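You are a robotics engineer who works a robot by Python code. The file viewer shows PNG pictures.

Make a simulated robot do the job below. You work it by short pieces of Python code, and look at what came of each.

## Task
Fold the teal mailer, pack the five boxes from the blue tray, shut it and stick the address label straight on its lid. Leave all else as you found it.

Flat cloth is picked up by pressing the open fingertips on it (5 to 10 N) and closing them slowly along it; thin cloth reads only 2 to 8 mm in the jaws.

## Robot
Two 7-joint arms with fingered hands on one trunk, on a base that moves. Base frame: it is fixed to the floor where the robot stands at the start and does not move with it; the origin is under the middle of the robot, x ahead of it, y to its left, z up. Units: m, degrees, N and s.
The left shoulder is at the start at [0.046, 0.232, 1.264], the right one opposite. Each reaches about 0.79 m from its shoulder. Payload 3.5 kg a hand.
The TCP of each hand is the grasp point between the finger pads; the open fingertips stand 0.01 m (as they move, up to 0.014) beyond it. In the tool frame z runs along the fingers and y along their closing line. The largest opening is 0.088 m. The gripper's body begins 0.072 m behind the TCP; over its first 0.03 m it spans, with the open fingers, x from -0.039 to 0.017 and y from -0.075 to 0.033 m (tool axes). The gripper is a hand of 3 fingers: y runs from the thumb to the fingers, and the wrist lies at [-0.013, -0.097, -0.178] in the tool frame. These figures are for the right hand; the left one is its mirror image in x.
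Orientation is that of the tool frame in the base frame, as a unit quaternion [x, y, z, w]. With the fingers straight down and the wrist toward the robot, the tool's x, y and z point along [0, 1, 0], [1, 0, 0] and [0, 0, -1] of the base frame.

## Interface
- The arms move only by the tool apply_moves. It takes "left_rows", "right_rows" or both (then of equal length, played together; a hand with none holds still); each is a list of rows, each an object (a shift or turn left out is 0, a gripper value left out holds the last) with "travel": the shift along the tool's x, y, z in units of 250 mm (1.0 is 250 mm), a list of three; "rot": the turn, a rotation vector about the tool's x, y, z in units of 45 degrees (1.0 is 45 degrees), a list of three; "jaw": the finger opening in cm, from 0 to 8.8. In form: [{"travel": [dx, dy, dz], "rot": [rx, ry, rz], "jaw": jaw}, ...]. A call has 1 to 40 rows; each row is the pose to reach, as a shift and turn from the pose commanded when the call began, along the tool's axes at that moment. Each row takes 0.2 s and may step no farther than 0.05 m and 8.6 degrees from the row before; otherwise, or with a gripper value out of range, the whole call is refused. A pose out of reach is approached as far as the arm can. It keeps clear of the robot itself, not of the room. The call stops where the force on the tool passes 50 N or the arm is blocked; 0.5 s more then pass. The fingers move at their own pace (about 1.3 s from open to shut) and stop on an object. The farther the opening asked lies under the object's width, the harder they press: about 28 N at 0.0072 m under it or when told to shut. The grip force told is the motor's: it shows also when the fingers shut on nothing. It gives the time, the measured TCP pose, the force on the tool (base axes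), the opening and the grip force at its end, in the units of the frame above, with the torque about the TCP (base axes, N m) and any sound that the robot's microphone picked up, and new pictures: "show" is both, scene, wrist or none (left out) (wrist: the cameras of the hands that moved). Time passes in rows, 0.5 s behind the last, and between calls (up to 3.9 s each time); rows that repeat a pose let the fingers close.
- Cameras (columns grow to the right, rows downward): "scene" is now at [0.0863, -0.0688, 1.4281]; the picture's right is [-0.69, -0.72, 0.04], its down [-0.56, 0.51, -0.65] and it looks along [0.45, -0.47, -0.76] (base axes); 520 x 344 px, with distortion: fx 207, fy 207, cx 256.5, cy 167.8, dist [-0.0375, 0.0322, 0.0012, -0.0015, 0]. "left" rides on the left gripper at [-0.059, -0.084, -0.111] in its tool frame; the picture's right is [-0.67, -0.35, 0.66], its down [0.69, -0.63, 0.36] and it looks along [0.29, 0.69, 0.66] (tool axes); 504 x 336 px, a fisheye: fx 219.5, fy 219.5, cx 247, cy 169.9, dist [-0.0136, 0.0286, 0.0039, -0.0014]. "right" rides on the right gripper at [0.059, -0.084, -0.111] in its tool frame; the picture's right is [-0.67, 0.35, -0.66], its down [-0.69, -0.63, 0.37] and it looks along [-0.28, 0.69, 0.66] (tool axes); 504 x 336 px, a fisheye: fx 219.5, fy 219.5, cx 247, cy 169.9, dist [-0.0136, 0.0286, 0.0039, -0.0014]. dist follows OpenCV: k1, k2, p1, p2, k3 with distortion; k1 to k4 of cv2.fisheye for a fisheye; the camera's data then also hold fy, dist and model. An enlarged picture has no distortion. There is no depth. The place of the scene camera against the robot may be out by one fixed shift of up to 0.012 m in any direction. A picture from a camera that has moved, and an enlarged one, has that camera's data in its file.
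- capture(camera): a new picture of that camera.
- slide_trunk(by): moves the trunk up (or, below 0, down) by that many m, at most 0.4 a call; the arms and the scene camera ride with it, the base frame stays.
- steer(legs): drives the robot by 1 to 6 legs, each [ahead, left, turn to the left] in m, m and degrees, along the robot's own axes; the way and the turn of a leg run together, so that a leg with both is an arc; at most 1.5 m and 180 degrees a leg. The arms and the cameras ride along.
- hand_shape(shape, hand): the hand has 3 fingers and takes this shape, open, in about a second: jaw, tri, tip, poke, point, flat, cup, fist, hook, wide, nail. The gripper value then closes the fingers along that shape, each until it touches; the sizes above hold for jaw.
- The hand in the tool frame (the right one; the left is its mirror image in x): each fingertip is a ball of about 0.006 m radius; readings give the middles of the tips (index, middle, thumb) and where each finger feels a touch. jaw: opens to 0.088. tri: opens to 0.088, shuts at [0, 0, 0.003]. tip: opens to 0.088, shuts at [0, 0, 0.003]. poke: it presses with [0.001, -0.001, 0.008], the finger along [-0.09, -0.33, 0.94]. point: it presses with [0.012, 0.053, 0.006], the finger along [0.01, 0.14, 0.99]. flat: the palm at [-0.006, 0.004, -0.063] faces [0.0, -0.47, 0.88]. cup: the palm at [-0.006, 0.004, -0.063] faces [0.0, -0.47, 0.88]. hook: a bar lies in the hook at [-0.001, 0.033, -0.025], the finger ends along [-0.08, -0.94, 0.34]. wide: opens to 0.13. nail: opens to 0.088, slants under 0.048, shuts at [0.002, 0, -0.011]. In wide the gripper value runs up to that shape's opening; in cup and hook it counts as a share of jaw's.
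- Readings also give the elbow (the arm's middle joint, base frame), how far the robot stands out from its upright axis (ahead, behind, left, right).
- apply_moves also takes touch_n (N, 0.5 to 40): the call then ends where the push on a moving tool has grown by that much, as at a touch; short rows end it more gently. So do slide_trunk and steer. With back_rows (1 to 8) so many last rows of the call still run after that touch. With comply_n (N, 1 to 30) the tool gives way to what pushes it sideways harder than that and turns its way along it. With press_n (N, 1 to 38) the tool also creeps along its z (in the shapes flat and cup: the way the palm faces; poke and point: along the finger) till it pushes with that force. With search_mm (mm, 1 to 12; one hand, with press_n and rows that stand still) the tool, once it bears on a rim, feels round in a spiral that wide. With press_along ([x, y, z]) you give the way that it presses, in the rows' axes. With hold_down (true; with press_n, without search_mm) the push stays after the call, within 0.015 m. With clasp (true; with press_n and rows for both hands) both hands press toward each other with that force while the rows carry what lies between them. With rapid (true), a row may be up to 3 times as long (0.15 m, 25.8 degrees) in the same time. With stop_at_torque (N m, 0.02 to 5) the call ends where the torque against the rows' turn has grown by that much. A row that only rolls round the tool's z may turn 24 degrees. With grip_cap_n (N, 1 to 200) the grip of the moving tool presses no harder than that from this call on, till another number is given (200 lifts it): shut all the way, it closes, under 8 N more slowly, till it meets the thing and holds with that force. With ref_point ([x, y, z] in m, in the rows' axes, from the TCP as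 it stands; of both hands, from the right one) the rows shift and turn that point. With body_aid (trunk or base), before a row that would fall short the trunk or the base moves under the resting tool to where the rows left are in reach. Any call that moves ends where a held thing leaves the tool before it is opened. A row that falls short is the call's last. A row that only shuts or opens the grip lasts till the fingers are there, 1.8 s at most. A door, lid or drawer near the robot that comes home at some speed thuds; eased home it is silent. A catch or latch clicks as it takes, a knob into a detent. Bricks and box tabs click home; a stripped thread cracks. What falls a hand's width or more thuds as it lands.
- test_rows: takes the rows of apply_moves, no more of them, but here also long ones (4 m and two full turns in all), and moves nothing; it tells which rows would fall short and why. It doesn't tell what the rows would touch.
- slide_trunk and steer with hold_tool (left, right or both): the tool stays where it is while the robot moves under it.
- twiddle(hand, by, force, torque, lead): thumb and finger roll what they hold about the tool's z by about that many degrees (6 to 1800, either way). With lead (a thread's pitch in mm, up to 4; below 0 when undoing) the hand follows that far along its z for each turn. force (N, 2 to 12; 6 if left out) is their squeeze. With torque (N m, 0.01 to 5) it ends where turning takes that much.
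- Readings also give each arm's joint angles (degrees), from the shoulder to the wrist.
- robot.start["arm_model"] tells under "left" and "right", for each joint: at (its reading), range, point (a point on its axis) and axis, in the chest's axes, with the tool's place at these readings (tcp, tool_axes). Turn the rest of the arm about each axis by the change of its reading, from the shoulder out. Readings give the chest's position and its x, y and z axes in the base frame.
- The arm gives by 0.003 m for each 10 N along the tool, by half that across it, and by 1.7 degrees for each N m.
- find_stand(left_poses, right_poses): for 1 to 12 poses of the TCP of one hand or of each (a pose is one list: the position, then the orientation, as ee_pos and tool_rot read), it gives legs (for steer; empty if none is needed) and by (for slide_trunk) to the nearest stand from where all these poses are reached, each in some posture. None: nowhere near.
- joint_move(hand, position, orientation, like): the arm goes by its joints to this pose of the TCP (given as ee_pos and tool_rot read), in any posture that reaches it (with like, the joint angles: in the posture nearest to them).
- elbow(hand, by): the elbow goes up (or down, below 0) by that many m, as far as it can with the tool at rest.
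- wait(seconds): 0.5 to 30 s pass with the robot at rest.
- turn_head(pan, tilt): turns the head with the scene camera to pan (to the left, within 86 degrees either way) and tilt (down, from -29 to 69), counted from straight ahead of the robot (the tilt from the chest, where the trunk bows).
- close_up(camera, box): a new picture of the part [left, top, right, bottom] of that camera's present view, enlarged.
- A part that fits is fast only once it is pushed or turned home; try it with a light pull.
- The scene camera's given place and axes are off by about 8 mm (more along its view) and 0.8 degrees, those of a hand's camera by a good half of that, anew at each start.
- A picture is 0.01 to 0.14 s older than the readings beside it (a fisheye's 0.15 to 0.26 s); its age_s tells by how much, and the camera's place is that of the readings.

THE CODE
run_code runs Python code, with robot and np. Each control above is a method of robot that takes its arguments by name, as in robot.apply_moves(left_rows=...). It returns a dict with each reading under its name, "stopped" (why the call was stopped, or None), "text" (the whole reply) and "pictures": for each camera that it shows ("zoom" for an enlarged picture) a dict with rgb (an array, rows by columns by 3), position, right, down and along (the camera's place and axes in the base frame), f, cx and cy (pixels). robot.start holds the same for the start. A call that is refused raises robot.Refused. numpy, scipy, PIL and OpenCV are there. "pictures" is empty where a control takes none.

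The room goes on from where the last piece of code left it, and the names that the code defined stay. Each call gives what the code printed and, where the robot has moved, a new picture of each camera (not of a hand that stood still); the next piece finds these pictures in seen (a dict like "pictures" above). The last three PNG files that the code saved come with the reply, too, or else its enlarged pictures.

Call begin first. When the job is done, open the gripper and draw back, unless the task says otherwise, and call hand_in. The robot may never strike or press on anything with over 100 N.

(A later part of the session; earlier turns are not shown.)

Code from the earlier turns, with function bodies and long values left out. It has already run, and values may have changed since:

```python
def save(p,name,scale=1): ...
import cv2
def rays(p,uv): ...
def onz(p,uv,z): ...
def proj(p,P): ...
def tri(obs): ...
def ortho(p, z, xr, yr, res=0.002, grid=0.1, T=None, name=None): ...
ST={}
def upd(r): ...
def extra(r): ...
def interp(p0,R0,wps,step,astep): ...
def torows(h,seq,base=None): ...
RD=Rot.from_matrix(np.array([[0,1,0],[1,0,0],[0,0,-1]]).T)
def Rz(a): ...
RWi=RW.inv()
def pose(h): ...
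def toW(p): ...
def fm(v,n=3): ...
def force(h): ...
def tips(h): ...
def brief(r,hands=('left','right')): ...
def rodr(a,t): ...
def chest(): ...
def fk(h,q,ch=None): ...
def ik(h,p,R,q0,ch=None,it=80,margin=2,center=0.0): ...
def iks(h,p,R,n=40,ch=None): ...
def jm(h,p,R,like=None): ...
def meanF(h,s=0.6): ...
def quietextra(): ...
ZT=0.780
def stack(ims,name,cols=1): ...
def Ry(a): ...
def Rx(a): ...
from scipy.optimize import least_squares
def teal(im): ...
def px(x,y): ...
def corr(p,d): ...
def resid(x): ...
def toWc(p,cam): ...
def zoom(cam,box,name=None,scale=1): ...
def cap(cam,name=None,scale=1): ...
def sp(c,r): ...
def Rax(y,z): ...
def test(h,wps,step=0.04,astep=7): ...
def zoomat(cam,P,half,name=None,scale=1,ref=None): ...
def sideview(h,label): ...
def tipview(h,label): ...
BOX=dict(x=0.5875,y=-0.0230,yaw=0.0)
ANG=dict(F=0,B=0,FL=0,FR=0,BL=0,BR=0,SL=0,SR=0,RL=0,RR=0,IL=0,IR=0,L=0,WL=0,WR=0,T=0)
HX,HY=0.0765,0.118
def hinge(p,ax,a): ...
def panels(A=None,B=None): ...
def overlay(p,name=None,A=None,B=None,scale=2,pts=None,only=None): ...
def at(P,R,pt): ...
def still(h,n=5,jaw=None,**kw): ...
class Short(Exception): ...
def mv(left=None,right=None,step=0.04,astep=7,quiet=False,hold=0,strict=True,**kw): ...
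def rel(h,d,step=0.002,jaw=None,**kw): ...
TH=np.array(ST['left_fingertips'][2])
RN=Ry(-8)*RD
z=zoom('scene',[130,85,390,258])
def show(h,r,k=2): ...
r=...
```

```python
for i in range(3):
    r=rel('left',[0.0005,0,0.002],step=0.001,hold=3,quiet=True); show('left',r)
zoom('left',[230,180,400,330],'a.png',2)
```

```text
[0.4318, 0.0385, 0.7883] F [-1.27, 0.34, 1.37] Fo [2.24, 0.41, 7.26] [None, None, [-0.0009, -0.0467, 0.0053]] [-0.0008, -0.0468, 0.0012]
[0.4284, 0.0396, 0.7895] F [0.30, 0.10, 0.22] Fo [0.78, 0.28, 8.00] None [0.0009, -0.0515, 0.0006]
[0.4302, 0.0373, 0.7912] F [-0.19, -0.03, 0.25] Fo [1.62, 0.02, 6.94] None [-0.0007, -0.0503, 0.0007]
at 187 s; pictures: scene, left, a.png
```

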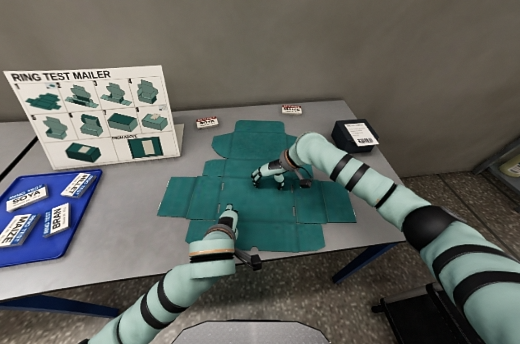

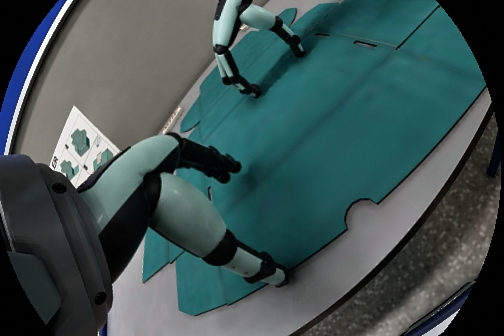

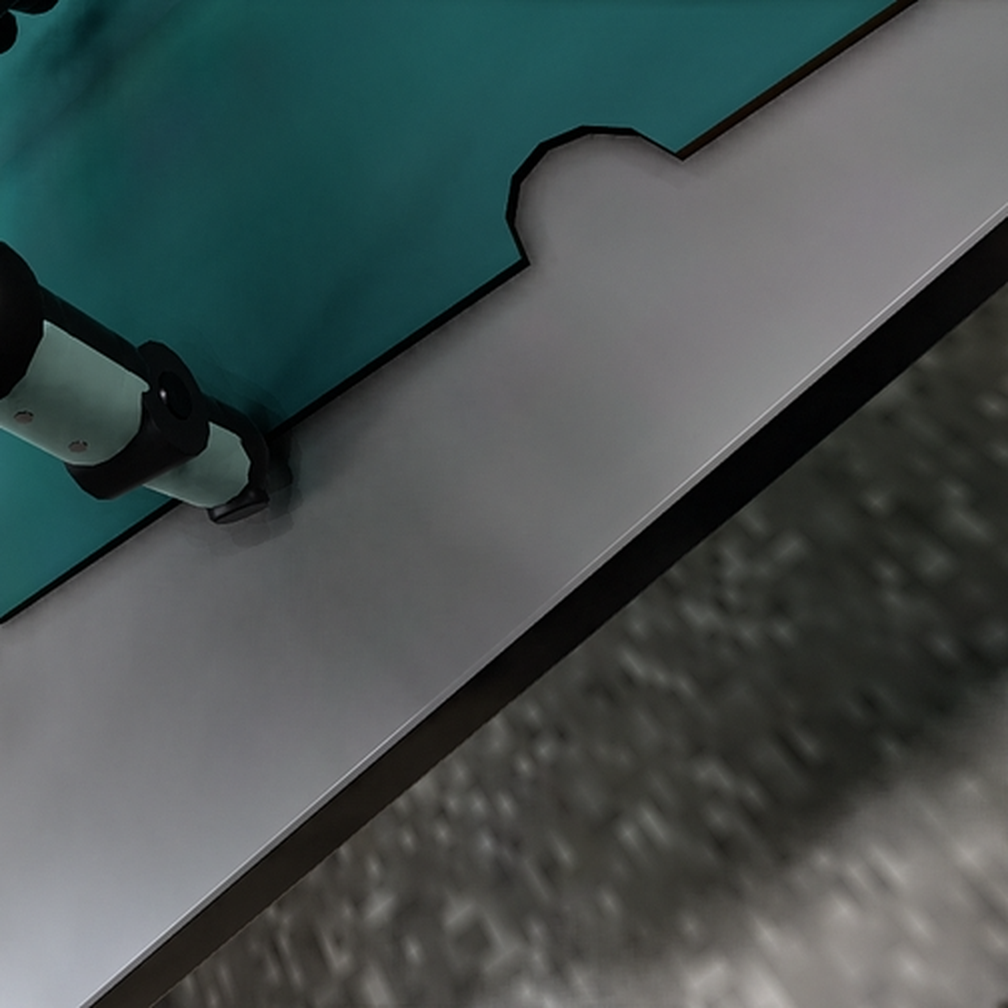

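```python
r=rel('left',[-0.005,0,0.03],step=0.01,quiet=True)
r=rel('right',[0,0,0.03],step=0.01,quiet=True)
r=mv(left=[([0.52,0.2,0.88],RD)],right=[([0.6,-0.15,0.88],Rz(40)*RD),([0.55,-0.28,0.90],RD)])
c=cap('scene'); z=zoom('scene',[60,130,460,330]); 
ortho(z,ZT,(0.3,0.72),(-0.56,0.4),0.0008,grid=0.05,name='a.png')
```

```text
t 194.5 stopped: None
  left p [0.5202, 0.1993, 0.8809] y [1.00, -0.00, 0.00] z [0.00, -0.01, -1.00] F [0.3, -0.4, 0.1] T [0.00, 0.01, -0.04] w 0.0807 g 0.1 q [20, 20, -5, 135, 62, -133, 71] elb [0.24, 0.31, 0.86]
  right p [0.5486, -0.2802, 0.8980] y [1.00, -0.00, 0.00] z [0.00, 0.00, -1.00] F [0.4, 0.1, 0.7] T [-0.01, 0.04, 0.00] w 0.0588 g 0.0 q [39, 74, -36, 130, 70, -89, 90] elb [0.28, -0.52, 1.07]
at 195 s; pictures: scene, right, left, a.png
```

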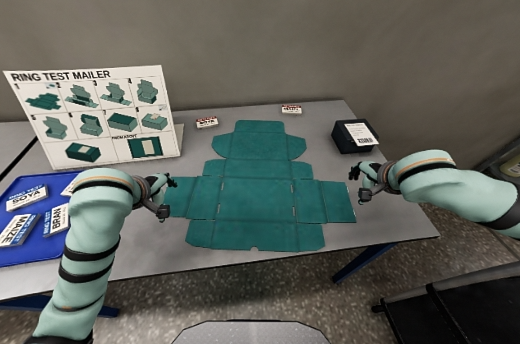

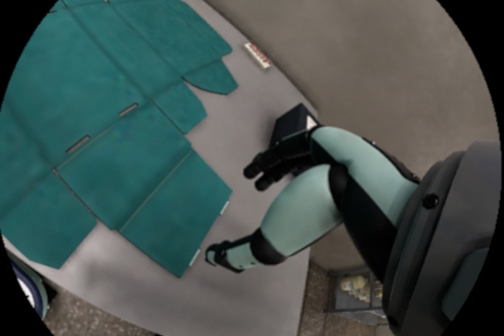

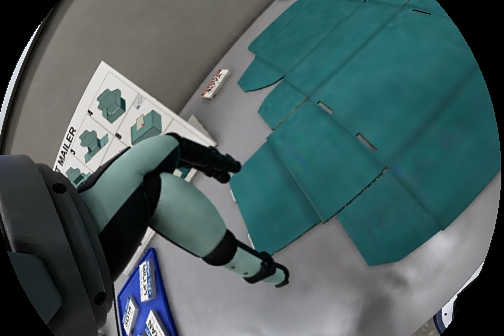

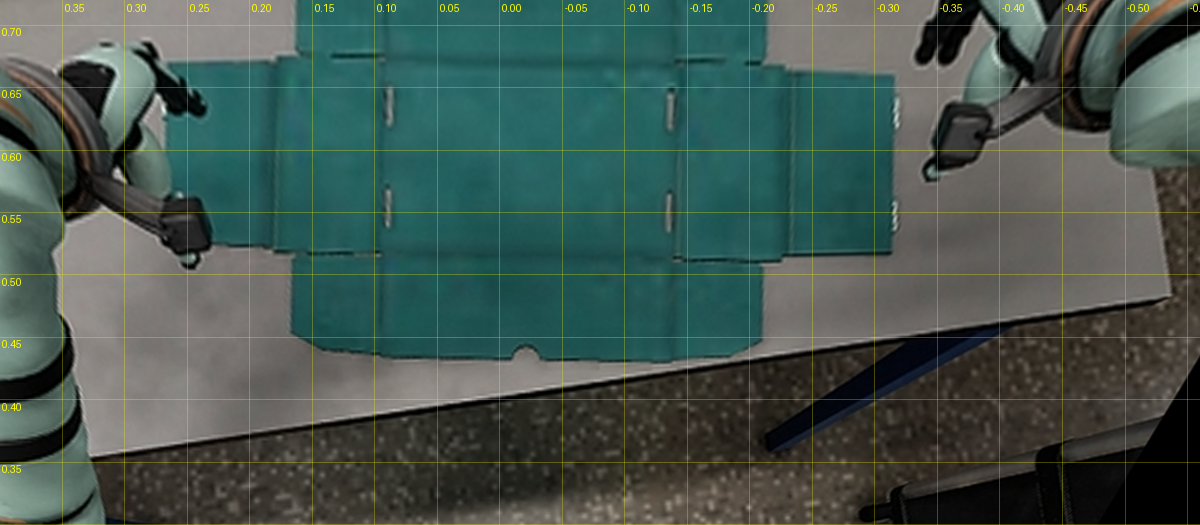

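```python
WA=-24.45; RW=Rz(WA); RWi=RW.inv()
c2=Rz(-8.55).apply([0.5915,-0.0225,0]); BOX.update(x=c2[0],y=c2[1],yaw=-9.55); print(BOX)
XE=0.399
r=upd(robot.turn_head(pan=-55,tilt=40)); A1=cap('scene','a.png',2)
r=upd(robot.slide_trunk(by=0.12)); A2=cap('scene','b.png',2)
print(A1['position'],A2['position'])
```

```text
{'x': np.float64(0.5815812342446937), 'y': np.float64(-0.1101896908717813), 'yaw': -9.55}
[ 0.191  -0.1341  1.3447] [ 0.1344 -0.1258  1.4748]
at 201 s; pictures: scene, right, left, a.png, b.png
```

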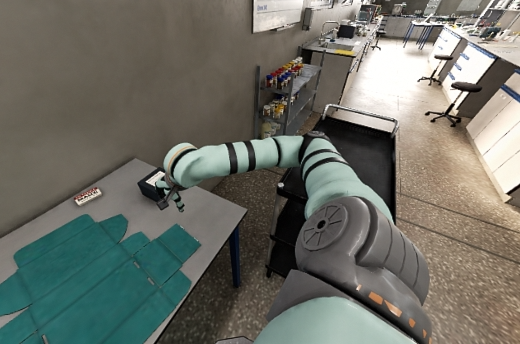

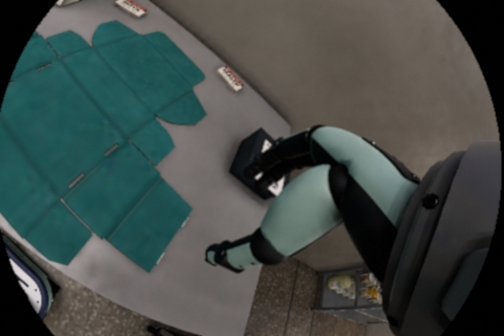

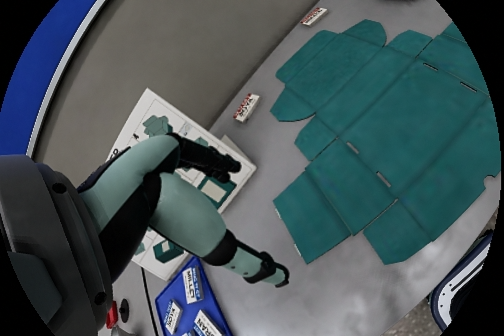

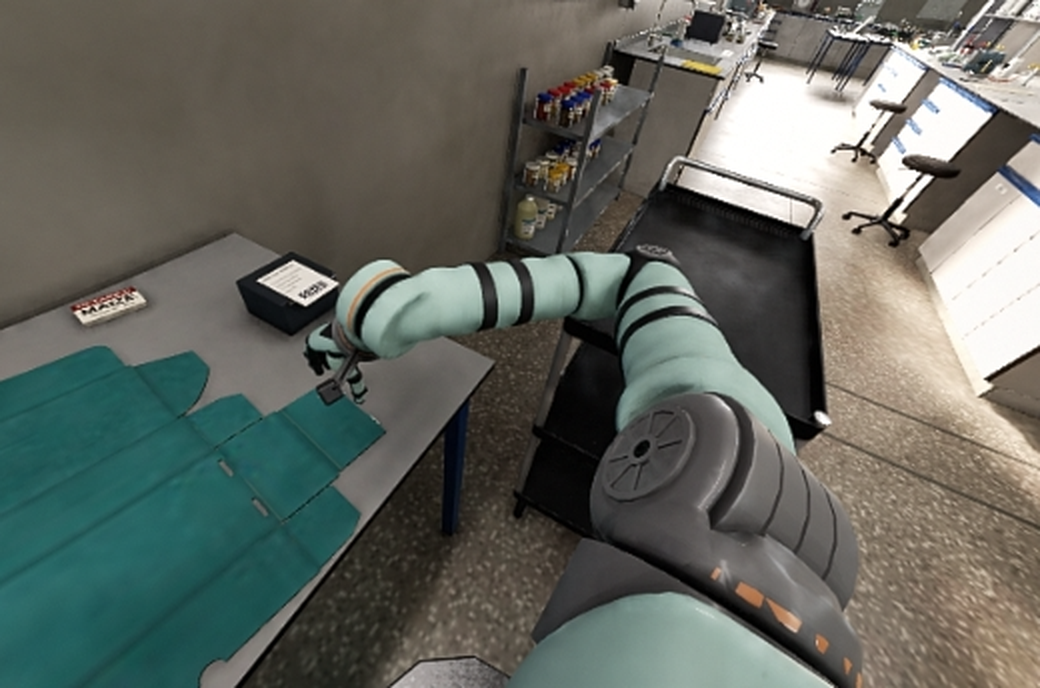

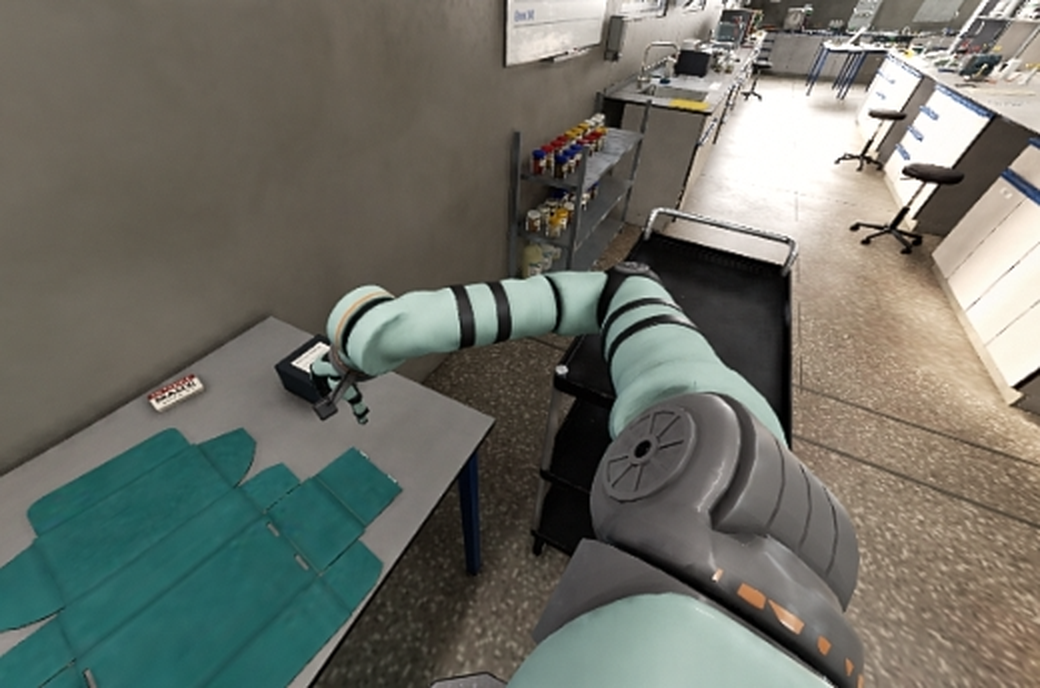

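```python
w=onz(A1,[(518/2,516/2)],0.0)[0]; w2=onz(A2,[(537/2,552/2)],0.0)[0]; print('wheel',w,w2)
for z in(0.8,0.85,0.9,0.95): print(z,onz(A2,[(562/2,371/2)],z)[0],onz(A1,[(823/2,419/2)],z)[0])
print(tri([(A1,(822/2,205/2)),(A2,(795/2,243/2))]))
print(RWi.apply([*ST['robot x, y, heading'][:2],0]))
```

```text
wheel [ 0.2713 -0.7015  0.    ] [ 0.2743 -0.7038  0.    ]
0.8 [ 0.3161 -0.776   0.8   ] [-0.1749 -0.7997  0.8   ]
0.85 [ 0.3027 -0.7278  0.85  ] [-0.1414 -0.7386  0.85  ]
0.9 [ 0.2892 -0.6796  0.9   ] [-0.1078 -0.6775  0.9   ]
0.95 [ 0.2757 -0.6314  0.95  ] [-0.0742 -0.6164  0.95  ]
(array([-0.1175, -1.4663,  0.9348]), [0.0014, 0.0014])
[ 0.0862 -0.0301  0.    ]
at 201 s; pictures: none, as the robot has not moved
```

```python
r=upd(robot.steer(legs=[[0,0,8.05],[-0.06,-0.04,0]])); print(RWi.apply([*ST['robot x, y, heading'][:2],0]),ST['robot x, y, heading'])
r=upd(robot.slide_trunk(by=-0.10))
r=upd(robot.turn_head(pan=0,tilt=45))
r=upd(robot.hand_shape(shape='wide',hand='right'))
RH=Rz(55)*RD
r=mv(left=[([0.46,0.22,0.92],RD)],right=[([0.52,-0.2,0.90],Rz(30)*RD,11),([0.575,-0.11,0.85],RH,11),([0.575,-0.11,0.80],RH,11)],hold=3)
print(ST['right_fingertips'],tips('right'))
```

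```text
[ 0.0259 -0.0703  0.    ] [-0.0055, -0.0747, -24.6]
t 213.2 stopped: None
  left p [0.4608, 0.2199, 0.9191] y [1.00, -0.00, 0.01] z [0.01, -0.00, -1.00] F [-0.5, 0.2, 0.2] T [-0.01, -0.03, 0.01] w 0.0807 g 0.1 q [20, 19, 12, 132, 72, -137, 60] elb [0.17, 0.26, 0.88]
  right p [0.5746, -0.1099, 0.8028] y [0.58, 0.82, -0.00] z [-0.00, -0.00, -1.00] F [0.5, 0.2, -0.4] T [-0.01, 0.02, 0.02] w 0.1092 g 0.1 q [57, 32, -54, 82, 76, -61, 14] elb [0.33, -0.40, 1.00]
   >> left_mean force: [0.18, -0.07, -0.15]
   >> right_mean force: [-0.03, 0.02, 0.13]
[[0.0051, 0.0617, -0.0042], [-0.0092, 0.0614, -0.0023], [0.0004, -0.0608, -0.0048]] [[ 0.606  -0.0565  0.8068]
 [ 0.6175 -0.065   0.8049]
 [ 0.5393 -0.1594  0.8078]]
at 213 s; pictures: scene, right, left
```

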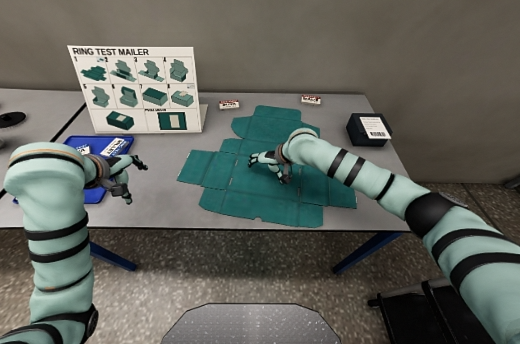

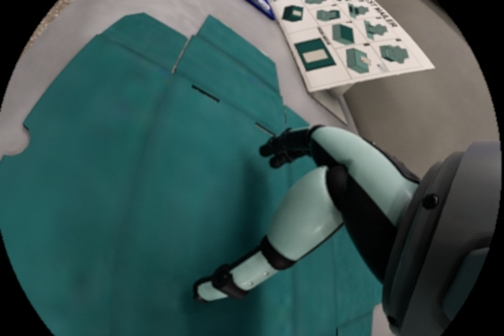

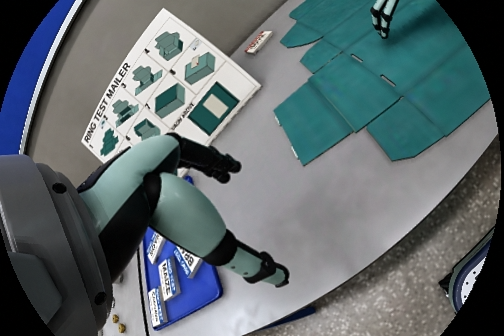

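```python
r=upd(robot.elbow(hand='left',by=0.2)); brief(r,('left',))
RH=Rz(55)*RD*Rx(-1.3)
r=mv(right=[([0.575,-0.11,0.790],RH)],step=0.005,quiet=True)
r=mv(right=[([0.575,-0.11,0.775],RH)],step=0.002,touch_n=3,quiet=True)
r=still('right',8,press_n=6); print(tips('right'))
p,R=pose('right'); c0=np.array([BOX['x'],BOX['y'],p[2]])
def carry(p,R,c0,c1,dyaw): return (np.array(c1)+Rz(dyaw).apply(p-c0),Rz(dyaw)*R)
r=mv(right=[carry(p,R,c0,[0.53,-0.10,p[2]],3),carry(p,R,c0,[0.49,-0.07,p[2]],9.55)],step=0.005,astep=1,press_n=6,hold=2)
BOX.update(x=0.49,y=-0.07,yaw=0)
z=zoom('scene',[130,110,390,283]); overlay(z,'a.png')
```

```text
t 216.8 stopped: None
  left p [0.4611, 0.2198, 0.9194] y [1.00, -0.00, 0.00] z [0.00, -0.00, -1.00] F [0.0, -0.1, 0.0] T [-0.01, 0.04, 0.00] w 0.0807 g 0.0 q [25, 76, -22, 133, 71, -88, 83] elb [0.17, 0.45, 1.08]
t 221.1 stopped: None
  right p [0.5746, -0.1096, 0.7836] y [0.57, 0.82, 0.03] z [0.01, 0.02, -1.00] F [0.4, -1.8, 5.7] T [-0.03, -0.05, -0.02] w 0.1094 g 0.0 q [55, 31, -54, 80, 75, -57, 9] elb [0.33, -0.41, 0.99]
   >> left_mean force: [0.07, 0.04, -0.01]
   >> right_mean force: [-0.61, -0.42, 5.26]
   >> right_touch: [-, [-0.0077, 0.0636, 0.0028], [-0.0002, -0.062, 0.0001]]
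[[ 0.6056 -0.0562  0.7893]
 [ 0.6172 -0.0646  0.7874]
 [ 0.5402 -0.1596  0.7875]]
t 225.9 stopped: None
  right p [0.4842, -0.0718, 0.7845] y [0.43, 0.90, 0.02] z [0.01, 0.02, -1.00] F [2.4, -1.3, 5.9] T [-0.13, 0.02, 0.06] w 0.1095 g 0.2 q [50, 33, -58, 97, 69, -62, 17] elb [0.31, -0.42, 0.97]
   >> left_mean force: [0.23, -0.21, -0.36]
   >> right_mean force: [1.05, -2.28, 5.99]
   >> right_touch: [-, [-0.0076, 0.0643, 0.002], [-0.0007, -0.0618, -0.0008]]
at 226 s; pictures: scene, right, a.png
```

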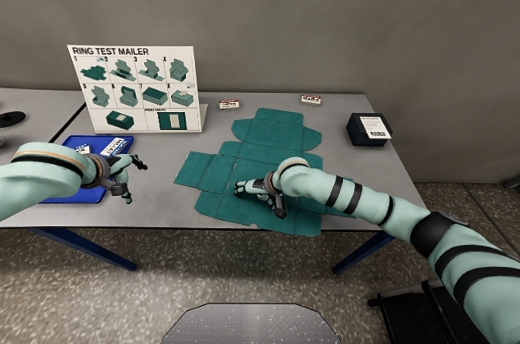

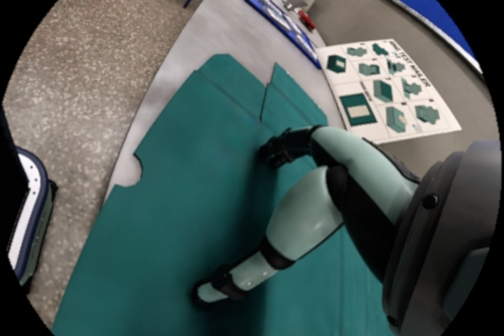

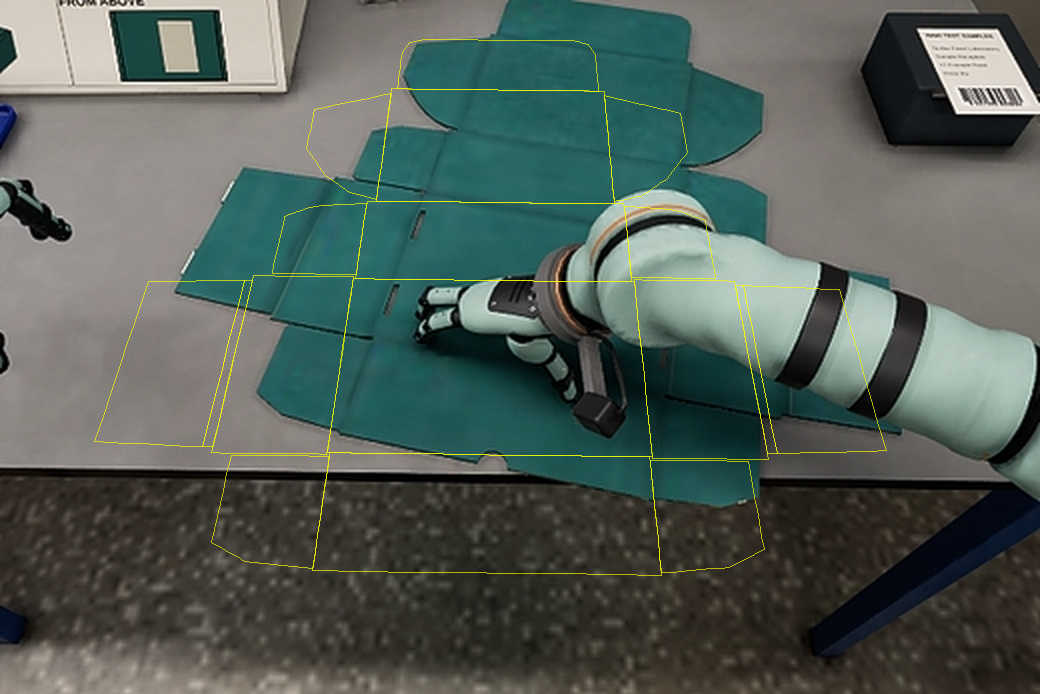

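```python
r=rel('right',[0,0,0.04],step=0.01,quiet=True)
r=mv(right=[([0.5,-0.36,0.92],RD)],quiet=True)
r=upd(robot.hand_shape(shape='poke',hand='right')); r=upd(robot.hand_shape(shape='poke',hand='left'))
def tealmask(p):
    a=p['rgb'].astype(np.float32); return ((a[...,1]-a[...,0])/(a[...,1]+a[...,0]+25))
from scipy.ndimage import map_coordinates
def fitsil(p,free=('x','y','yaw'),A=None,B=None,rad=(14,8,4,3),only=None):
    A={**ANG,**(A or {})};B={**BOX,**(B or {})}; T=cv2.GaussianBlur(tealmask(p),(0,0),0.7); H,W=T.shape
    def setv(v):
        a=dict(A);b=dict(B)
        for k,x in zip(free,v): (b if k in b else a)[k]=x
        return a,b
    def samp(v):
        out=[];nx=[]
        for n,(M,P) in panels(*setv(v)).items():
            if only is not None and n not in only: continue
            for i in range(len(P)):
                a,b=P[i],P[(i+1)%len(P)]; k=max(1,int(np.linalg.norm(a-b)/0.008+1e-4))
                for t in (np.arange(k)+0.5)/k: out.append(a+(b-a)*t); nx.append(a+(b-a)*(t+0.01))
        return proj(p,np.array(out)),proj(p,np.array(nx))
    v=np.array([(B if k in B else A)[k] for k in free],float)
    for R in rad:
        u,w=samp(v); t=w-u; t/=np.linalg.norm(t,axis=1,keepdims=True); nrm=np.stack([-t[:,1],t[:,0]],1)
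        s=np.arange(-R-2,R+2.1,0.5); Q=u[:,None]+nrm[:,None]*s[None,:,None]
        val=map_coordinates(T,[Q[...,1],Q[...,0]],order=1,mode='nearest'); g=np.abs(val[:,6:]-val[:,:-6]); k=g.argmax(1); gm=g.max(1)
        ok=(gm>0.15)&(u[:,0]>R)&(u[:,0]<W-R)&(u[:,1]>R)&(u[:,1]<H-R); tgt=u+nrm*s[k+3][:,None]
        f=lambda vv:(((samp(vv)[0]-tgt)*nrm).sum(1))[ok]
        sol=least_squares(f,v,loss='cauchy',f_scale=max(0.7,R/5),x_scale=[0.001 if k in('x','y') else 0.5 for k in free],diff_step=None,max_nfev=15); v=sol.x
    print('fit',{k:round(float(x),4) for k,x in zip(free,v)},'n',ok.sum(),'med',round(float(np.median(np.abs(sol.fun))),2))
    return setv(v)
z=zoom('scene',[140,90,400,263])
a,b=fitsil(z,B=dict(x=0.555,y=-0.105,yaw=-8),rad=(20,14,8,4,3)); BOX.update(b); overlay(z,'a.png')
print(ST['left_fingertips'],ST['right_fingertips'])
```

```text
fit {'x': 0.5605, 'y': -0.1033, 'yaw': -11.7278} n 303 med 0.5
[[-0.0017, 0.0037, 0.0041], [0.0083, -0.0035, -0.0359], [-0.01, 0.0016, -0.0317]] [[0.0018, -0.0003, 0.0022], [-0.0072, -0.0029, -0.0386], [0.0054, -0.0028, -0.034]]
at 235 s; pictures: scene, right, left, a.png
```

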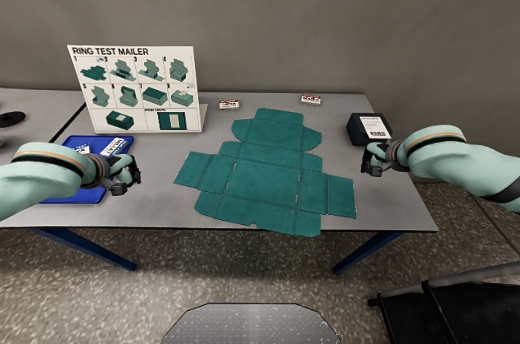

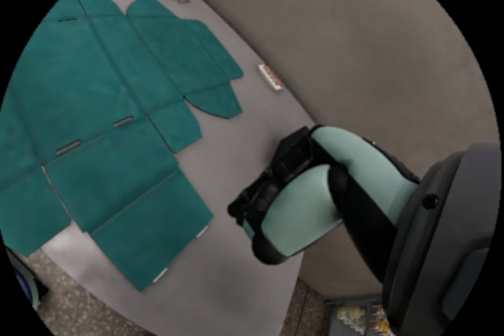

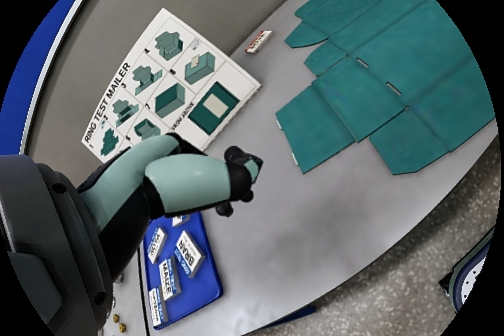

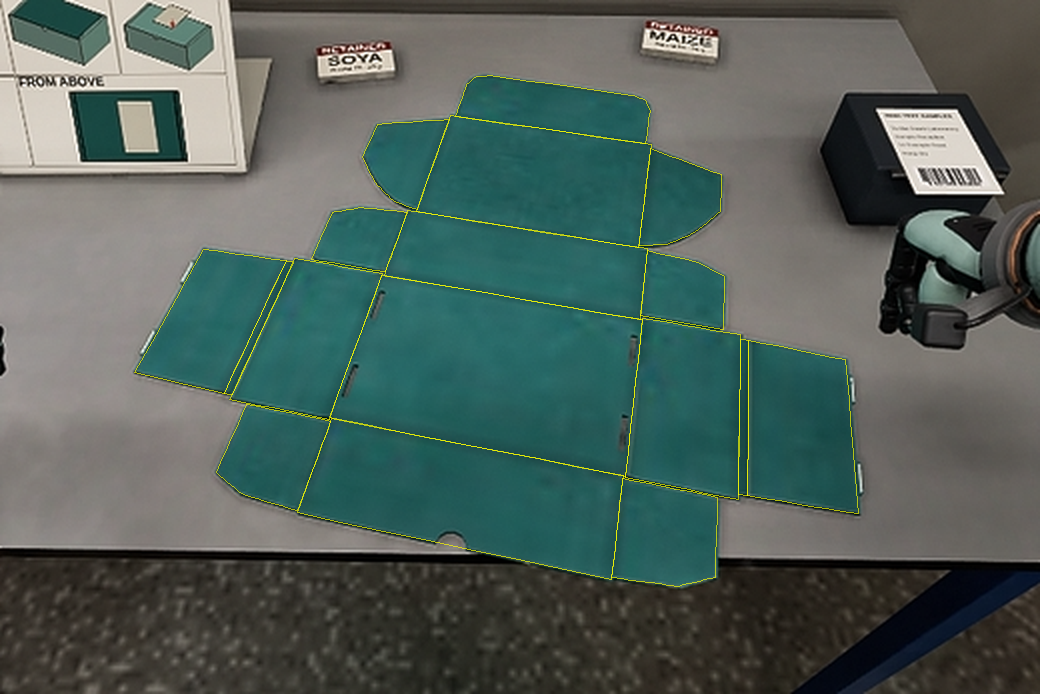

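```python
def loc(x,y,z=0,B=None):
    B={**BOX,**(B or {})}; return np.array([B['x'],B['y'],ZT])+Rz(B['yaw']).apply([x,y,z])
def tip(h,k=0): return np.array(ST[h+'_fingertips'][k],float)
RL=Rz(-15)*RD; RR=Rz(15)*RD
tl,tr=tip('left'),tip('right')
r=mv(left=[(at(loc(0.093,0.199,0.07),RL,tl),RL),(at(loc(0.093,0.199,0.012),RL,tl),RL)],right=[(at(loc(0.093,-0.199,0.07),RR,tr),RR),(at(loc(0.093,-0.199,0.012),RR,tr),RR)],step=0.03,hold=3)
tl,tr=tip('left'),tip('right')
r=mv(left=[(at(loc(0.093,0.199,0.008),RL,tl),RL)],right=[(at(loc(0.093,-0.199,0.008),RR,tr),RR)],hold=10,press_n=2)
print(tips('left')[0],tips('right')[0],loc(0.093,0.199),loc(0.093,-0.199))
```

```text
t 239.1 stopped: None
  left p [0.6891, 0.0758, 0.7973] y [0.97, -0.26, -0.00] z [0.00, 0.01, -1.00] F [-0.4, -0.3, 1.0] T [0.02, 0.02, 0.02] w 0.0002 g 0.1 q [58, 29, -43, 61, 57, -62, 38] elb [0.34, 0.25, 1.00]
  right p [0.6086, -0.3163, 0.7965] y [0.97, 0.26, 0.00] z [0.00, 0.00, -1.00] F [0.2, -0.1, 0.6] T [-0.04, 0.01, -0.01] w 0.0 g 0.1 q [45, 50, -44, 88, 62, -61, 44] elb [0.27, -0.50, 1.01]
   >> left_mean force: [-0.04, 0.0, -0.06]
   >> right_mean force: [-0.04, -0.21, -0.08]
t 241.8 stopped: None
  left p [0.6906, 0.0751, 0.7882] y [0.96, -0.26, -0.00] z [-0.00, -0.00, -1.00] F [-1.1, -0.8, 1.2] T [0.00, 0.01, 0.01] w 0.0002 g 0.1 q [59, 28, -43, 58, 57, -60, 36] elb [0.34, 0.24, 1.00]
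  right p [0.6129, -0.3195, 0.7878] y [0.97, 0.26, 0.00] z [0.00, 0.00, -1.00] F [-0.8, 0.2, 3.7] T [0.01, -0.00, 0.01] w 0.0 g 0.1 q [46, 50, -45, 85, 62, -59, 42] elb [0.28, -0.50, 1.01]
   >> left_mean force: [-0.09, -0.04, 1.77]
   >> left_touch: [[-0.0036, 0.0029, 0.0086], -, -]
   >> right_mean force: [-0.65, 0.22, 2.47]
   >> right_touch: [[0.0038, 0.004, 0.009], -, -]
[0.6898 0.0734 0.7854] [ 0.6122 -0.318   0.785 ] [0.692  0.0726 0.78  ] [ 0.6111 -0.3171  0.78  ]
at 242 s; pictures: scene, right, left
```

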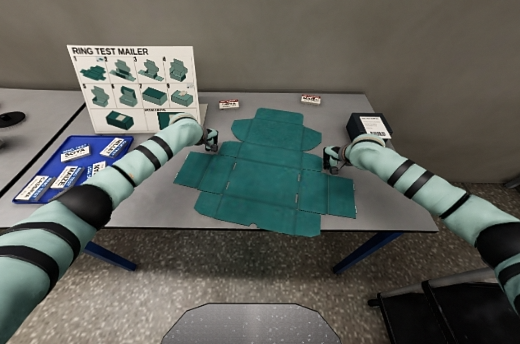

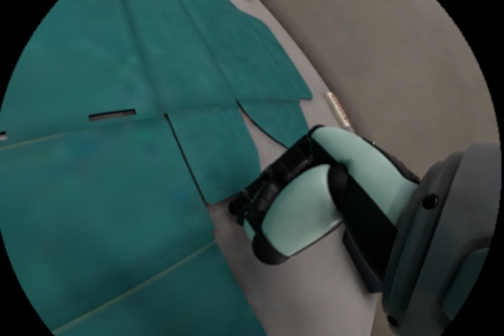

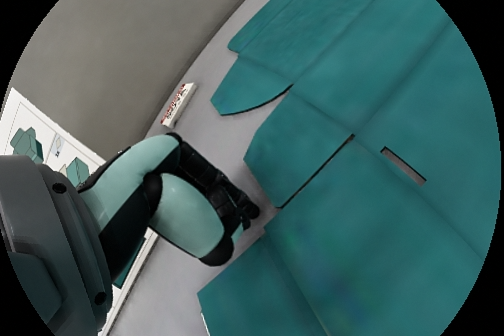

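```python
def dragpath(B0,B1,n,lx=0.0825,ly=0.1925):
    out={}
    for h,s in(('left',1),('right',-1)):
        p,R=pose(h); t=tips(h)[0]; W=[]
        first=loc(lx,s*ly,0,B0)
        for k in range(1,4): d=(first-t)*k/3; d[2]=0; W.append((p+d,R))
        for k in range(1,n+1):
            B={q:B0[q]+(B1[q]-B0[q])*k/n for q in('x','y','yaw')}
            d=loc(lx,s*ly,0,B)-t; d[2]=0; W.append((p+d,R))
        out[h]=W
    return out
B1=dict(x=0.492,y=-0.07,yaw=0)
r=mv(**dragpath(dict(BOX),B1,30),press_n=2,hold=2)
z=zoom('scene',[130,110,390,283]); a,b=fitsil(z,B=B1,rad=(20,14,8,4,3)); BOX.update(b); overlay(z,'a.png')
```

```text
t 248.9 stopped: None
  left p [0.5757, 0.1236, 0.7912] y [0.97, -0.26, -0.00] z [-0.00, -0.00, -1.00] F [-0.3, 0.6, 0.3] T [0.03, -0.01, -0.03] w 0.0002 g 0.2 q [39, 44, -40, 96, 54, -71, 52] elb [0.26, 0.34, 0.97]
  right p [0.5769, -0.2630, 0.7893] y [0.97, 0.26, 0.00] z [0.00, 0.00, -1.00] F [-1.3, -1.6, 1.9] T [-0.00, 0.03, -0.02] w 0.0 g 0.0 q [43, 46, -46, 96, 54, -68, 56] elb [0.27, -0.49, 0.99]
   >> left_mean force: [0.19, 0.51, 1.32]
   >> left_touch: [[-0.0023, 0.0007, 0.0083], -, -]
   >> right_mean force: [-0.24, -1.28, 2.19]
   >> right_touch: [[0.0037, 0.0046, 0.0083], -, -]
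fit {'x': 0.5004, 'y': -0.0685, 'yaw': -0.169} n 307 med 0.52
at 249 s; pictures: scene, right, left, a.png
```

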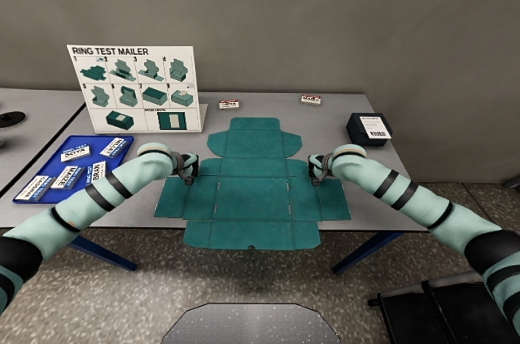

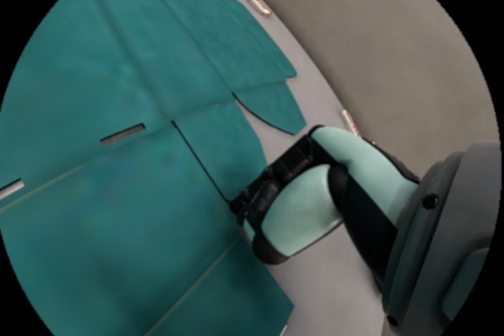

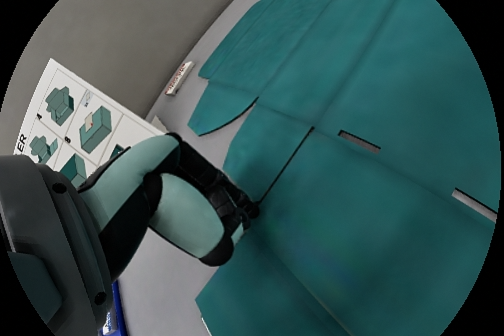

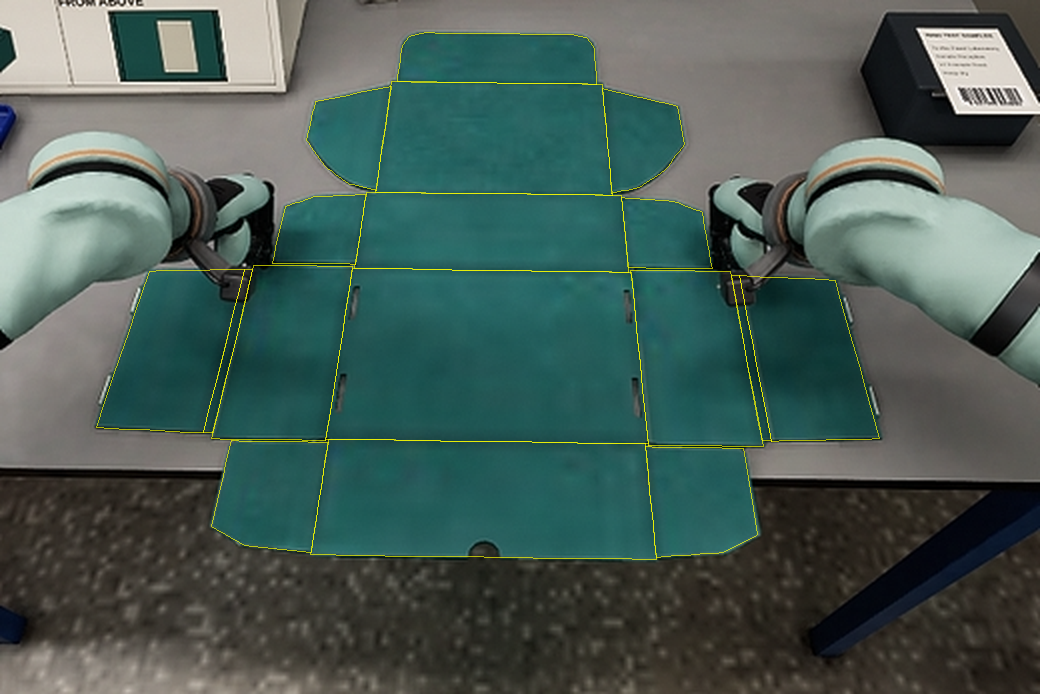

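```python
r=mv(left=[(pose('left')[0]+[0,0,0.06],pose('left')[1])],right=[(pose('right')[0]+[0,0,0.05],pose('right')[1])],step=0.02,quiet=True)
def holdat(h,P,R,N=8,pt=None,pre=0.03):
    pt=tip(h) if pt is None else pt
    P=np.array(P,float)
    mv(**{h:[(at(P+[0,0,pre+0.006],R,pt),R),(at(P+[0,0,0.012],R,pt),R)]},step=0.03,quiet=True,hold=1)
    mv(**{h:[(at(P+[0,0,0.0],R,pt),R)]},step=0.002,touch_n=3,quiet=True)
    return still(h,8,press_n=N,hold_down=True,press_along=[float(x) for x in R.inv().apply([0,0,-1])])
r=holdat('right',loc(0.01,-0.045,0.002),Rz(70)*RD)
r=upd(robot.hand_shape(shape='nail',hand='left'))
THN=np.array([0,-0.029,-0.011])
def arcF(th,rho,d=0.0075,y=0.06):
    t=np.radians(th); return loc(-HX-rho*np.cos(t)-d*np.sin(t),y,0.001+rho*np.sin(t)-d*np.cos(t))
def RF(th,yaw=-30): return Rz(yaw)*Ry(np.interp(th,[0,90],[-35,-15]))*RD
pre=arcF(0,0.10)
W=[(at(pre+[0,0,0.09],RF(0),THN),RF(0),4.5),(at(pre+[0,0,-0.006],RF(0),THN),RF(0),4.5)]+[(at(arcF(t,0.074),RF(t),THN),RF(t),4.5) for t in range(0,131,15)]
print(test('left',W))
```

```text
t 256.2 stopped: None
  right p [0.5136, -0.1155, 0.7909] y [0.35, 0.94, 0.00] z [0.00, 0.00, -1.00] F [0.4, 0.6, 8.5] T [0.05, 0.03, 0.01] w 0.0 g 0.1 q [52, 37, -55, 92, 84, -63, -0] elb [0.31, -0.44, 0.99]
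   >> left_mean force: [0.07, -0.1, 0.04]
   >> right_mean force: [2.1, -0.43, 7.23]
   >> right_still pressing with: 8
   >> right_touch: [[0.0045, 0.0023, 0.0077], -, -]
every row is in reach
left fingertips at the last pose, as now bent (base frame): [[0.457, -0.259, 0.855], [0.428, -0.206, 0.883], [0.403, -0.184, 0.83]]
at 257 s; pictures: scene, right, left
```

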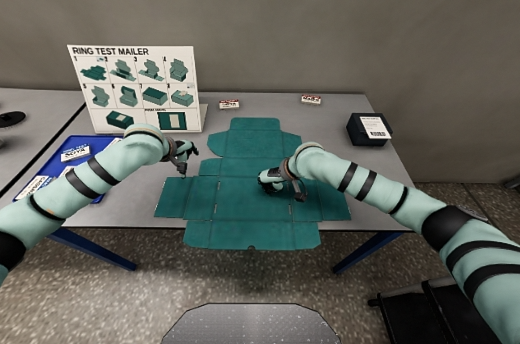

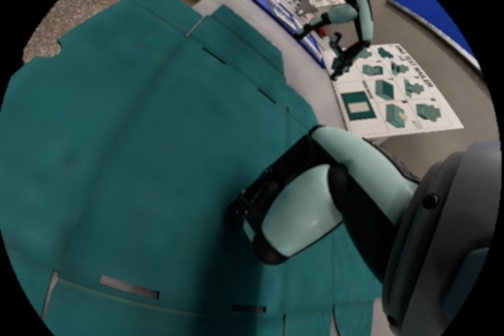

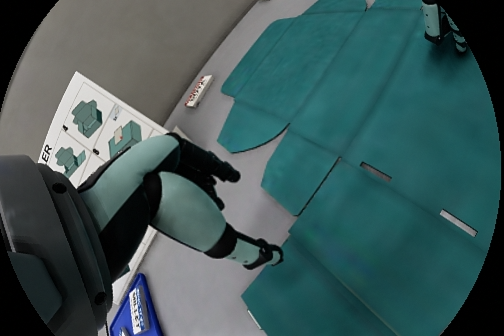

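```python
r=mv(left=W[:2],step=0.03,hold=2)
print(tips('left'))
r=mv(left=[(at(arcF(0,0.074)+[0,0,-0.005],RF(0),THN),RF(0))],step=0.005,hold=3,quiet=True); show('left',r)
for t in (5,15,30,45):
    r=mv(left=[(at(arcF(t,0.074),RF(t),THN),RF(t))],step=0.005,hold=4,quiet=True); show('left',r)
z=zoom('scene',[150,130,370,277]); overlay(z,'a.png',A=dict(F=45))
```

```text
t 263.2 stopped: None
  left p [0.3517, -0.0220, 0.7742] y [0.71, -0.41, 0.57] z [0.49, -0.29, -0.82] F [-0.5, -0.3, 0.9] T [-0.00, -0.01, 0.00] w 0.0437 g 0.1 q [-1, 36, -54, 125, -34, -40, 72] elb [0.05, 0.32, 0.90]
   >> left_mean force: [-0.2, -0.12, -0.02]
   >> right_mean force: [0.2, -0.64, 7.22]
   >> right_still pressing with: 8
   >> right_touch: [[0.0042, 0.0068, 0.0085], -, -]
[[ 0.3667 -0.0304  0.7997]
 [ 0.3337 -0.0034  0.804 ]
 [ 0.3253 -0.0077  0.7668]]
[0.3476, -0.0095, 0.7681] F [-0.16, -0.11, 0.20] Fo [0.59, 0.80, 7.51] None [-0.001, -0.0289, -0.0111]
[0.3504, -0.0080, 0.7800] F [-1.31, -0.33, -1.28] Fo [0.79, 0.44, 7.18] [None, None, [0.0058, -0.0381, -0.0251]] [0.0005, -0.0293, -0.0107]
[0.3526, -0.0076, 0.7919] F [-1.08, 0.09, -3.11] Fo [1.62, 0.84, 8.89] [None, None, [-0.0002, -0.0261, -0.0149]] [0.0005, -0.0293, -0.0107]
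[0.3561, -0.0080, 0.8126] F [-1.49, -0.14, -3.03] Fo [2.32, 0.09, 9.40] [None, None, [0.0009, -0.0259, -0.0132]] [0.0005, -0.0293, -0.0107]
[0.3656, -0.0076, 0.8266] F [-4.66, 2.53, -2.50] Fo [4.16, -0.30, 8.79] [None, None, [0.0005, -0.0263, -0.0143]] [0.0005, -0.0293, -0.0107]
at 272 s; pictures: scene, right, left, a.png
```

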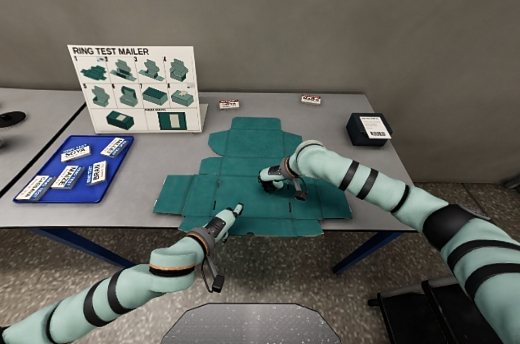

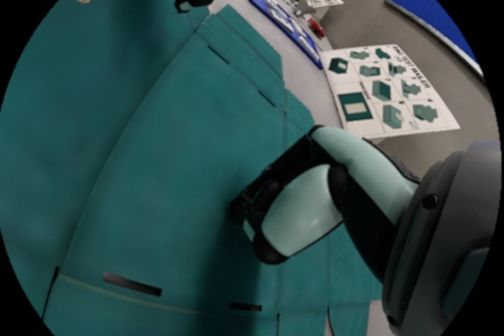

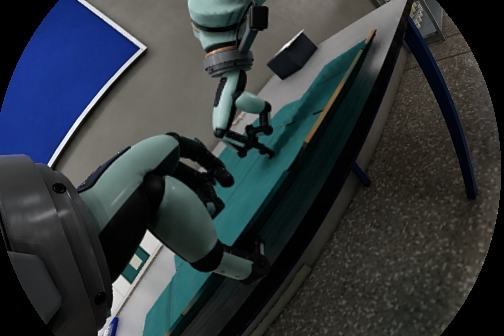

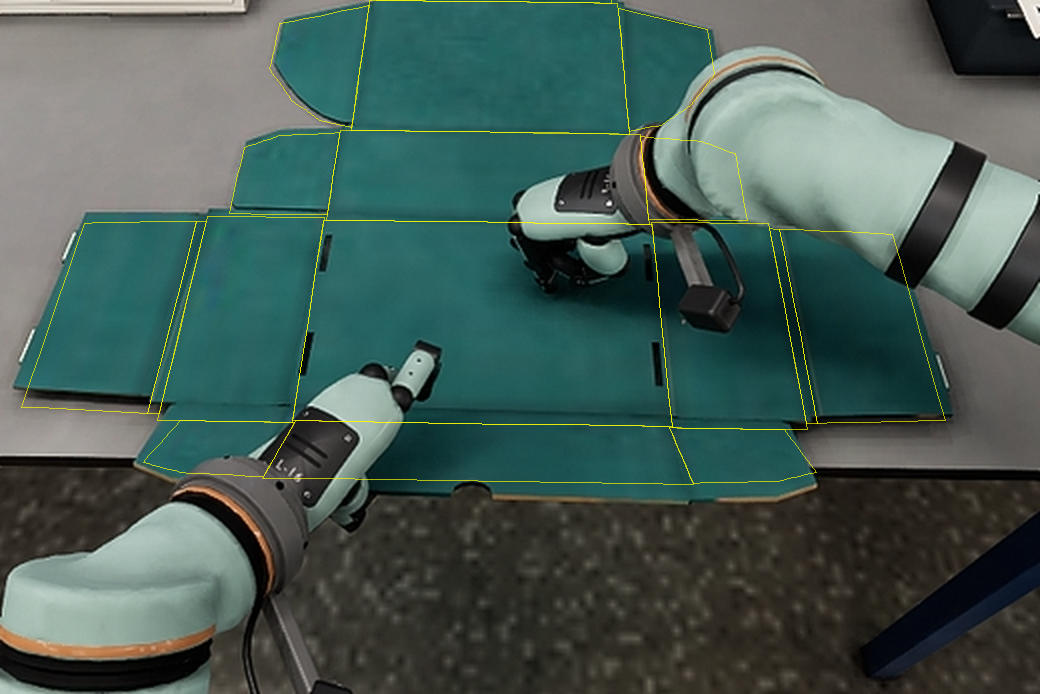

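```python
print(tips('right')[0])
cl=cap('left','b.png',2)
for t in (30,15,5):
    r=mv(left=[(at(arcF(t,0.076),RF(t),THN),RF(t))],step=0.005,hold=4,quiet=True); show('left',r)
r=mv(left=[(at(arcF(0,0.076)+[0,0,-0.004],RF(0),THN),RF(0))],step=0.005,hold=4,quiet=True); show('left',r)
z=zoom('scene',[150,130,370,277]); a,b=fitsil(z,free=('x','y','yaw','F'),A=dict(F=8)); overlay(z,'a.png',A=a,B=b)
cl=cap('left','c.png',2)
```

```text
[ 0.5135 -0.1127  0.7928]
[0.3562, -0.0083, 0.8115] F [0.20, -0.70, -2.00] Fo [1.75, -0.12, 6.89] [None, None, [0.0013, -0.0261, -0.0142]] [-0.0002, -0.0297, -0.0112]
[0.3453, -0.0075, 0.7941] F [0.26, -0.24, -0.87] Fo [0.37, 0.71, 6.67] [None, None, [0.0005, -0.0257, -0.0151]] [-0.0002, -0.0297, -0.0112]
[0.3493, -0.0086, 0.7792] F [0.13, 0.00, 0.18] Fo [-0.39, -0.37, 8.03] None [-0.0008, -0.0294, -0.0112]
[0.3468, -0.0077, 0.7705] F [0.00, -0.54, -0.20] Fo [-0.67, -1.05, 8.15] None [-0.0008, -0.0294, -0.0112]
fit {'x': 0.5004, 'y': -0.0677, 'yaw': -0.5946, 'F': 10.2822} n 248 med 0.58
at 279 s; pictures: scene, right, left, b.png, a.png, c.png
```

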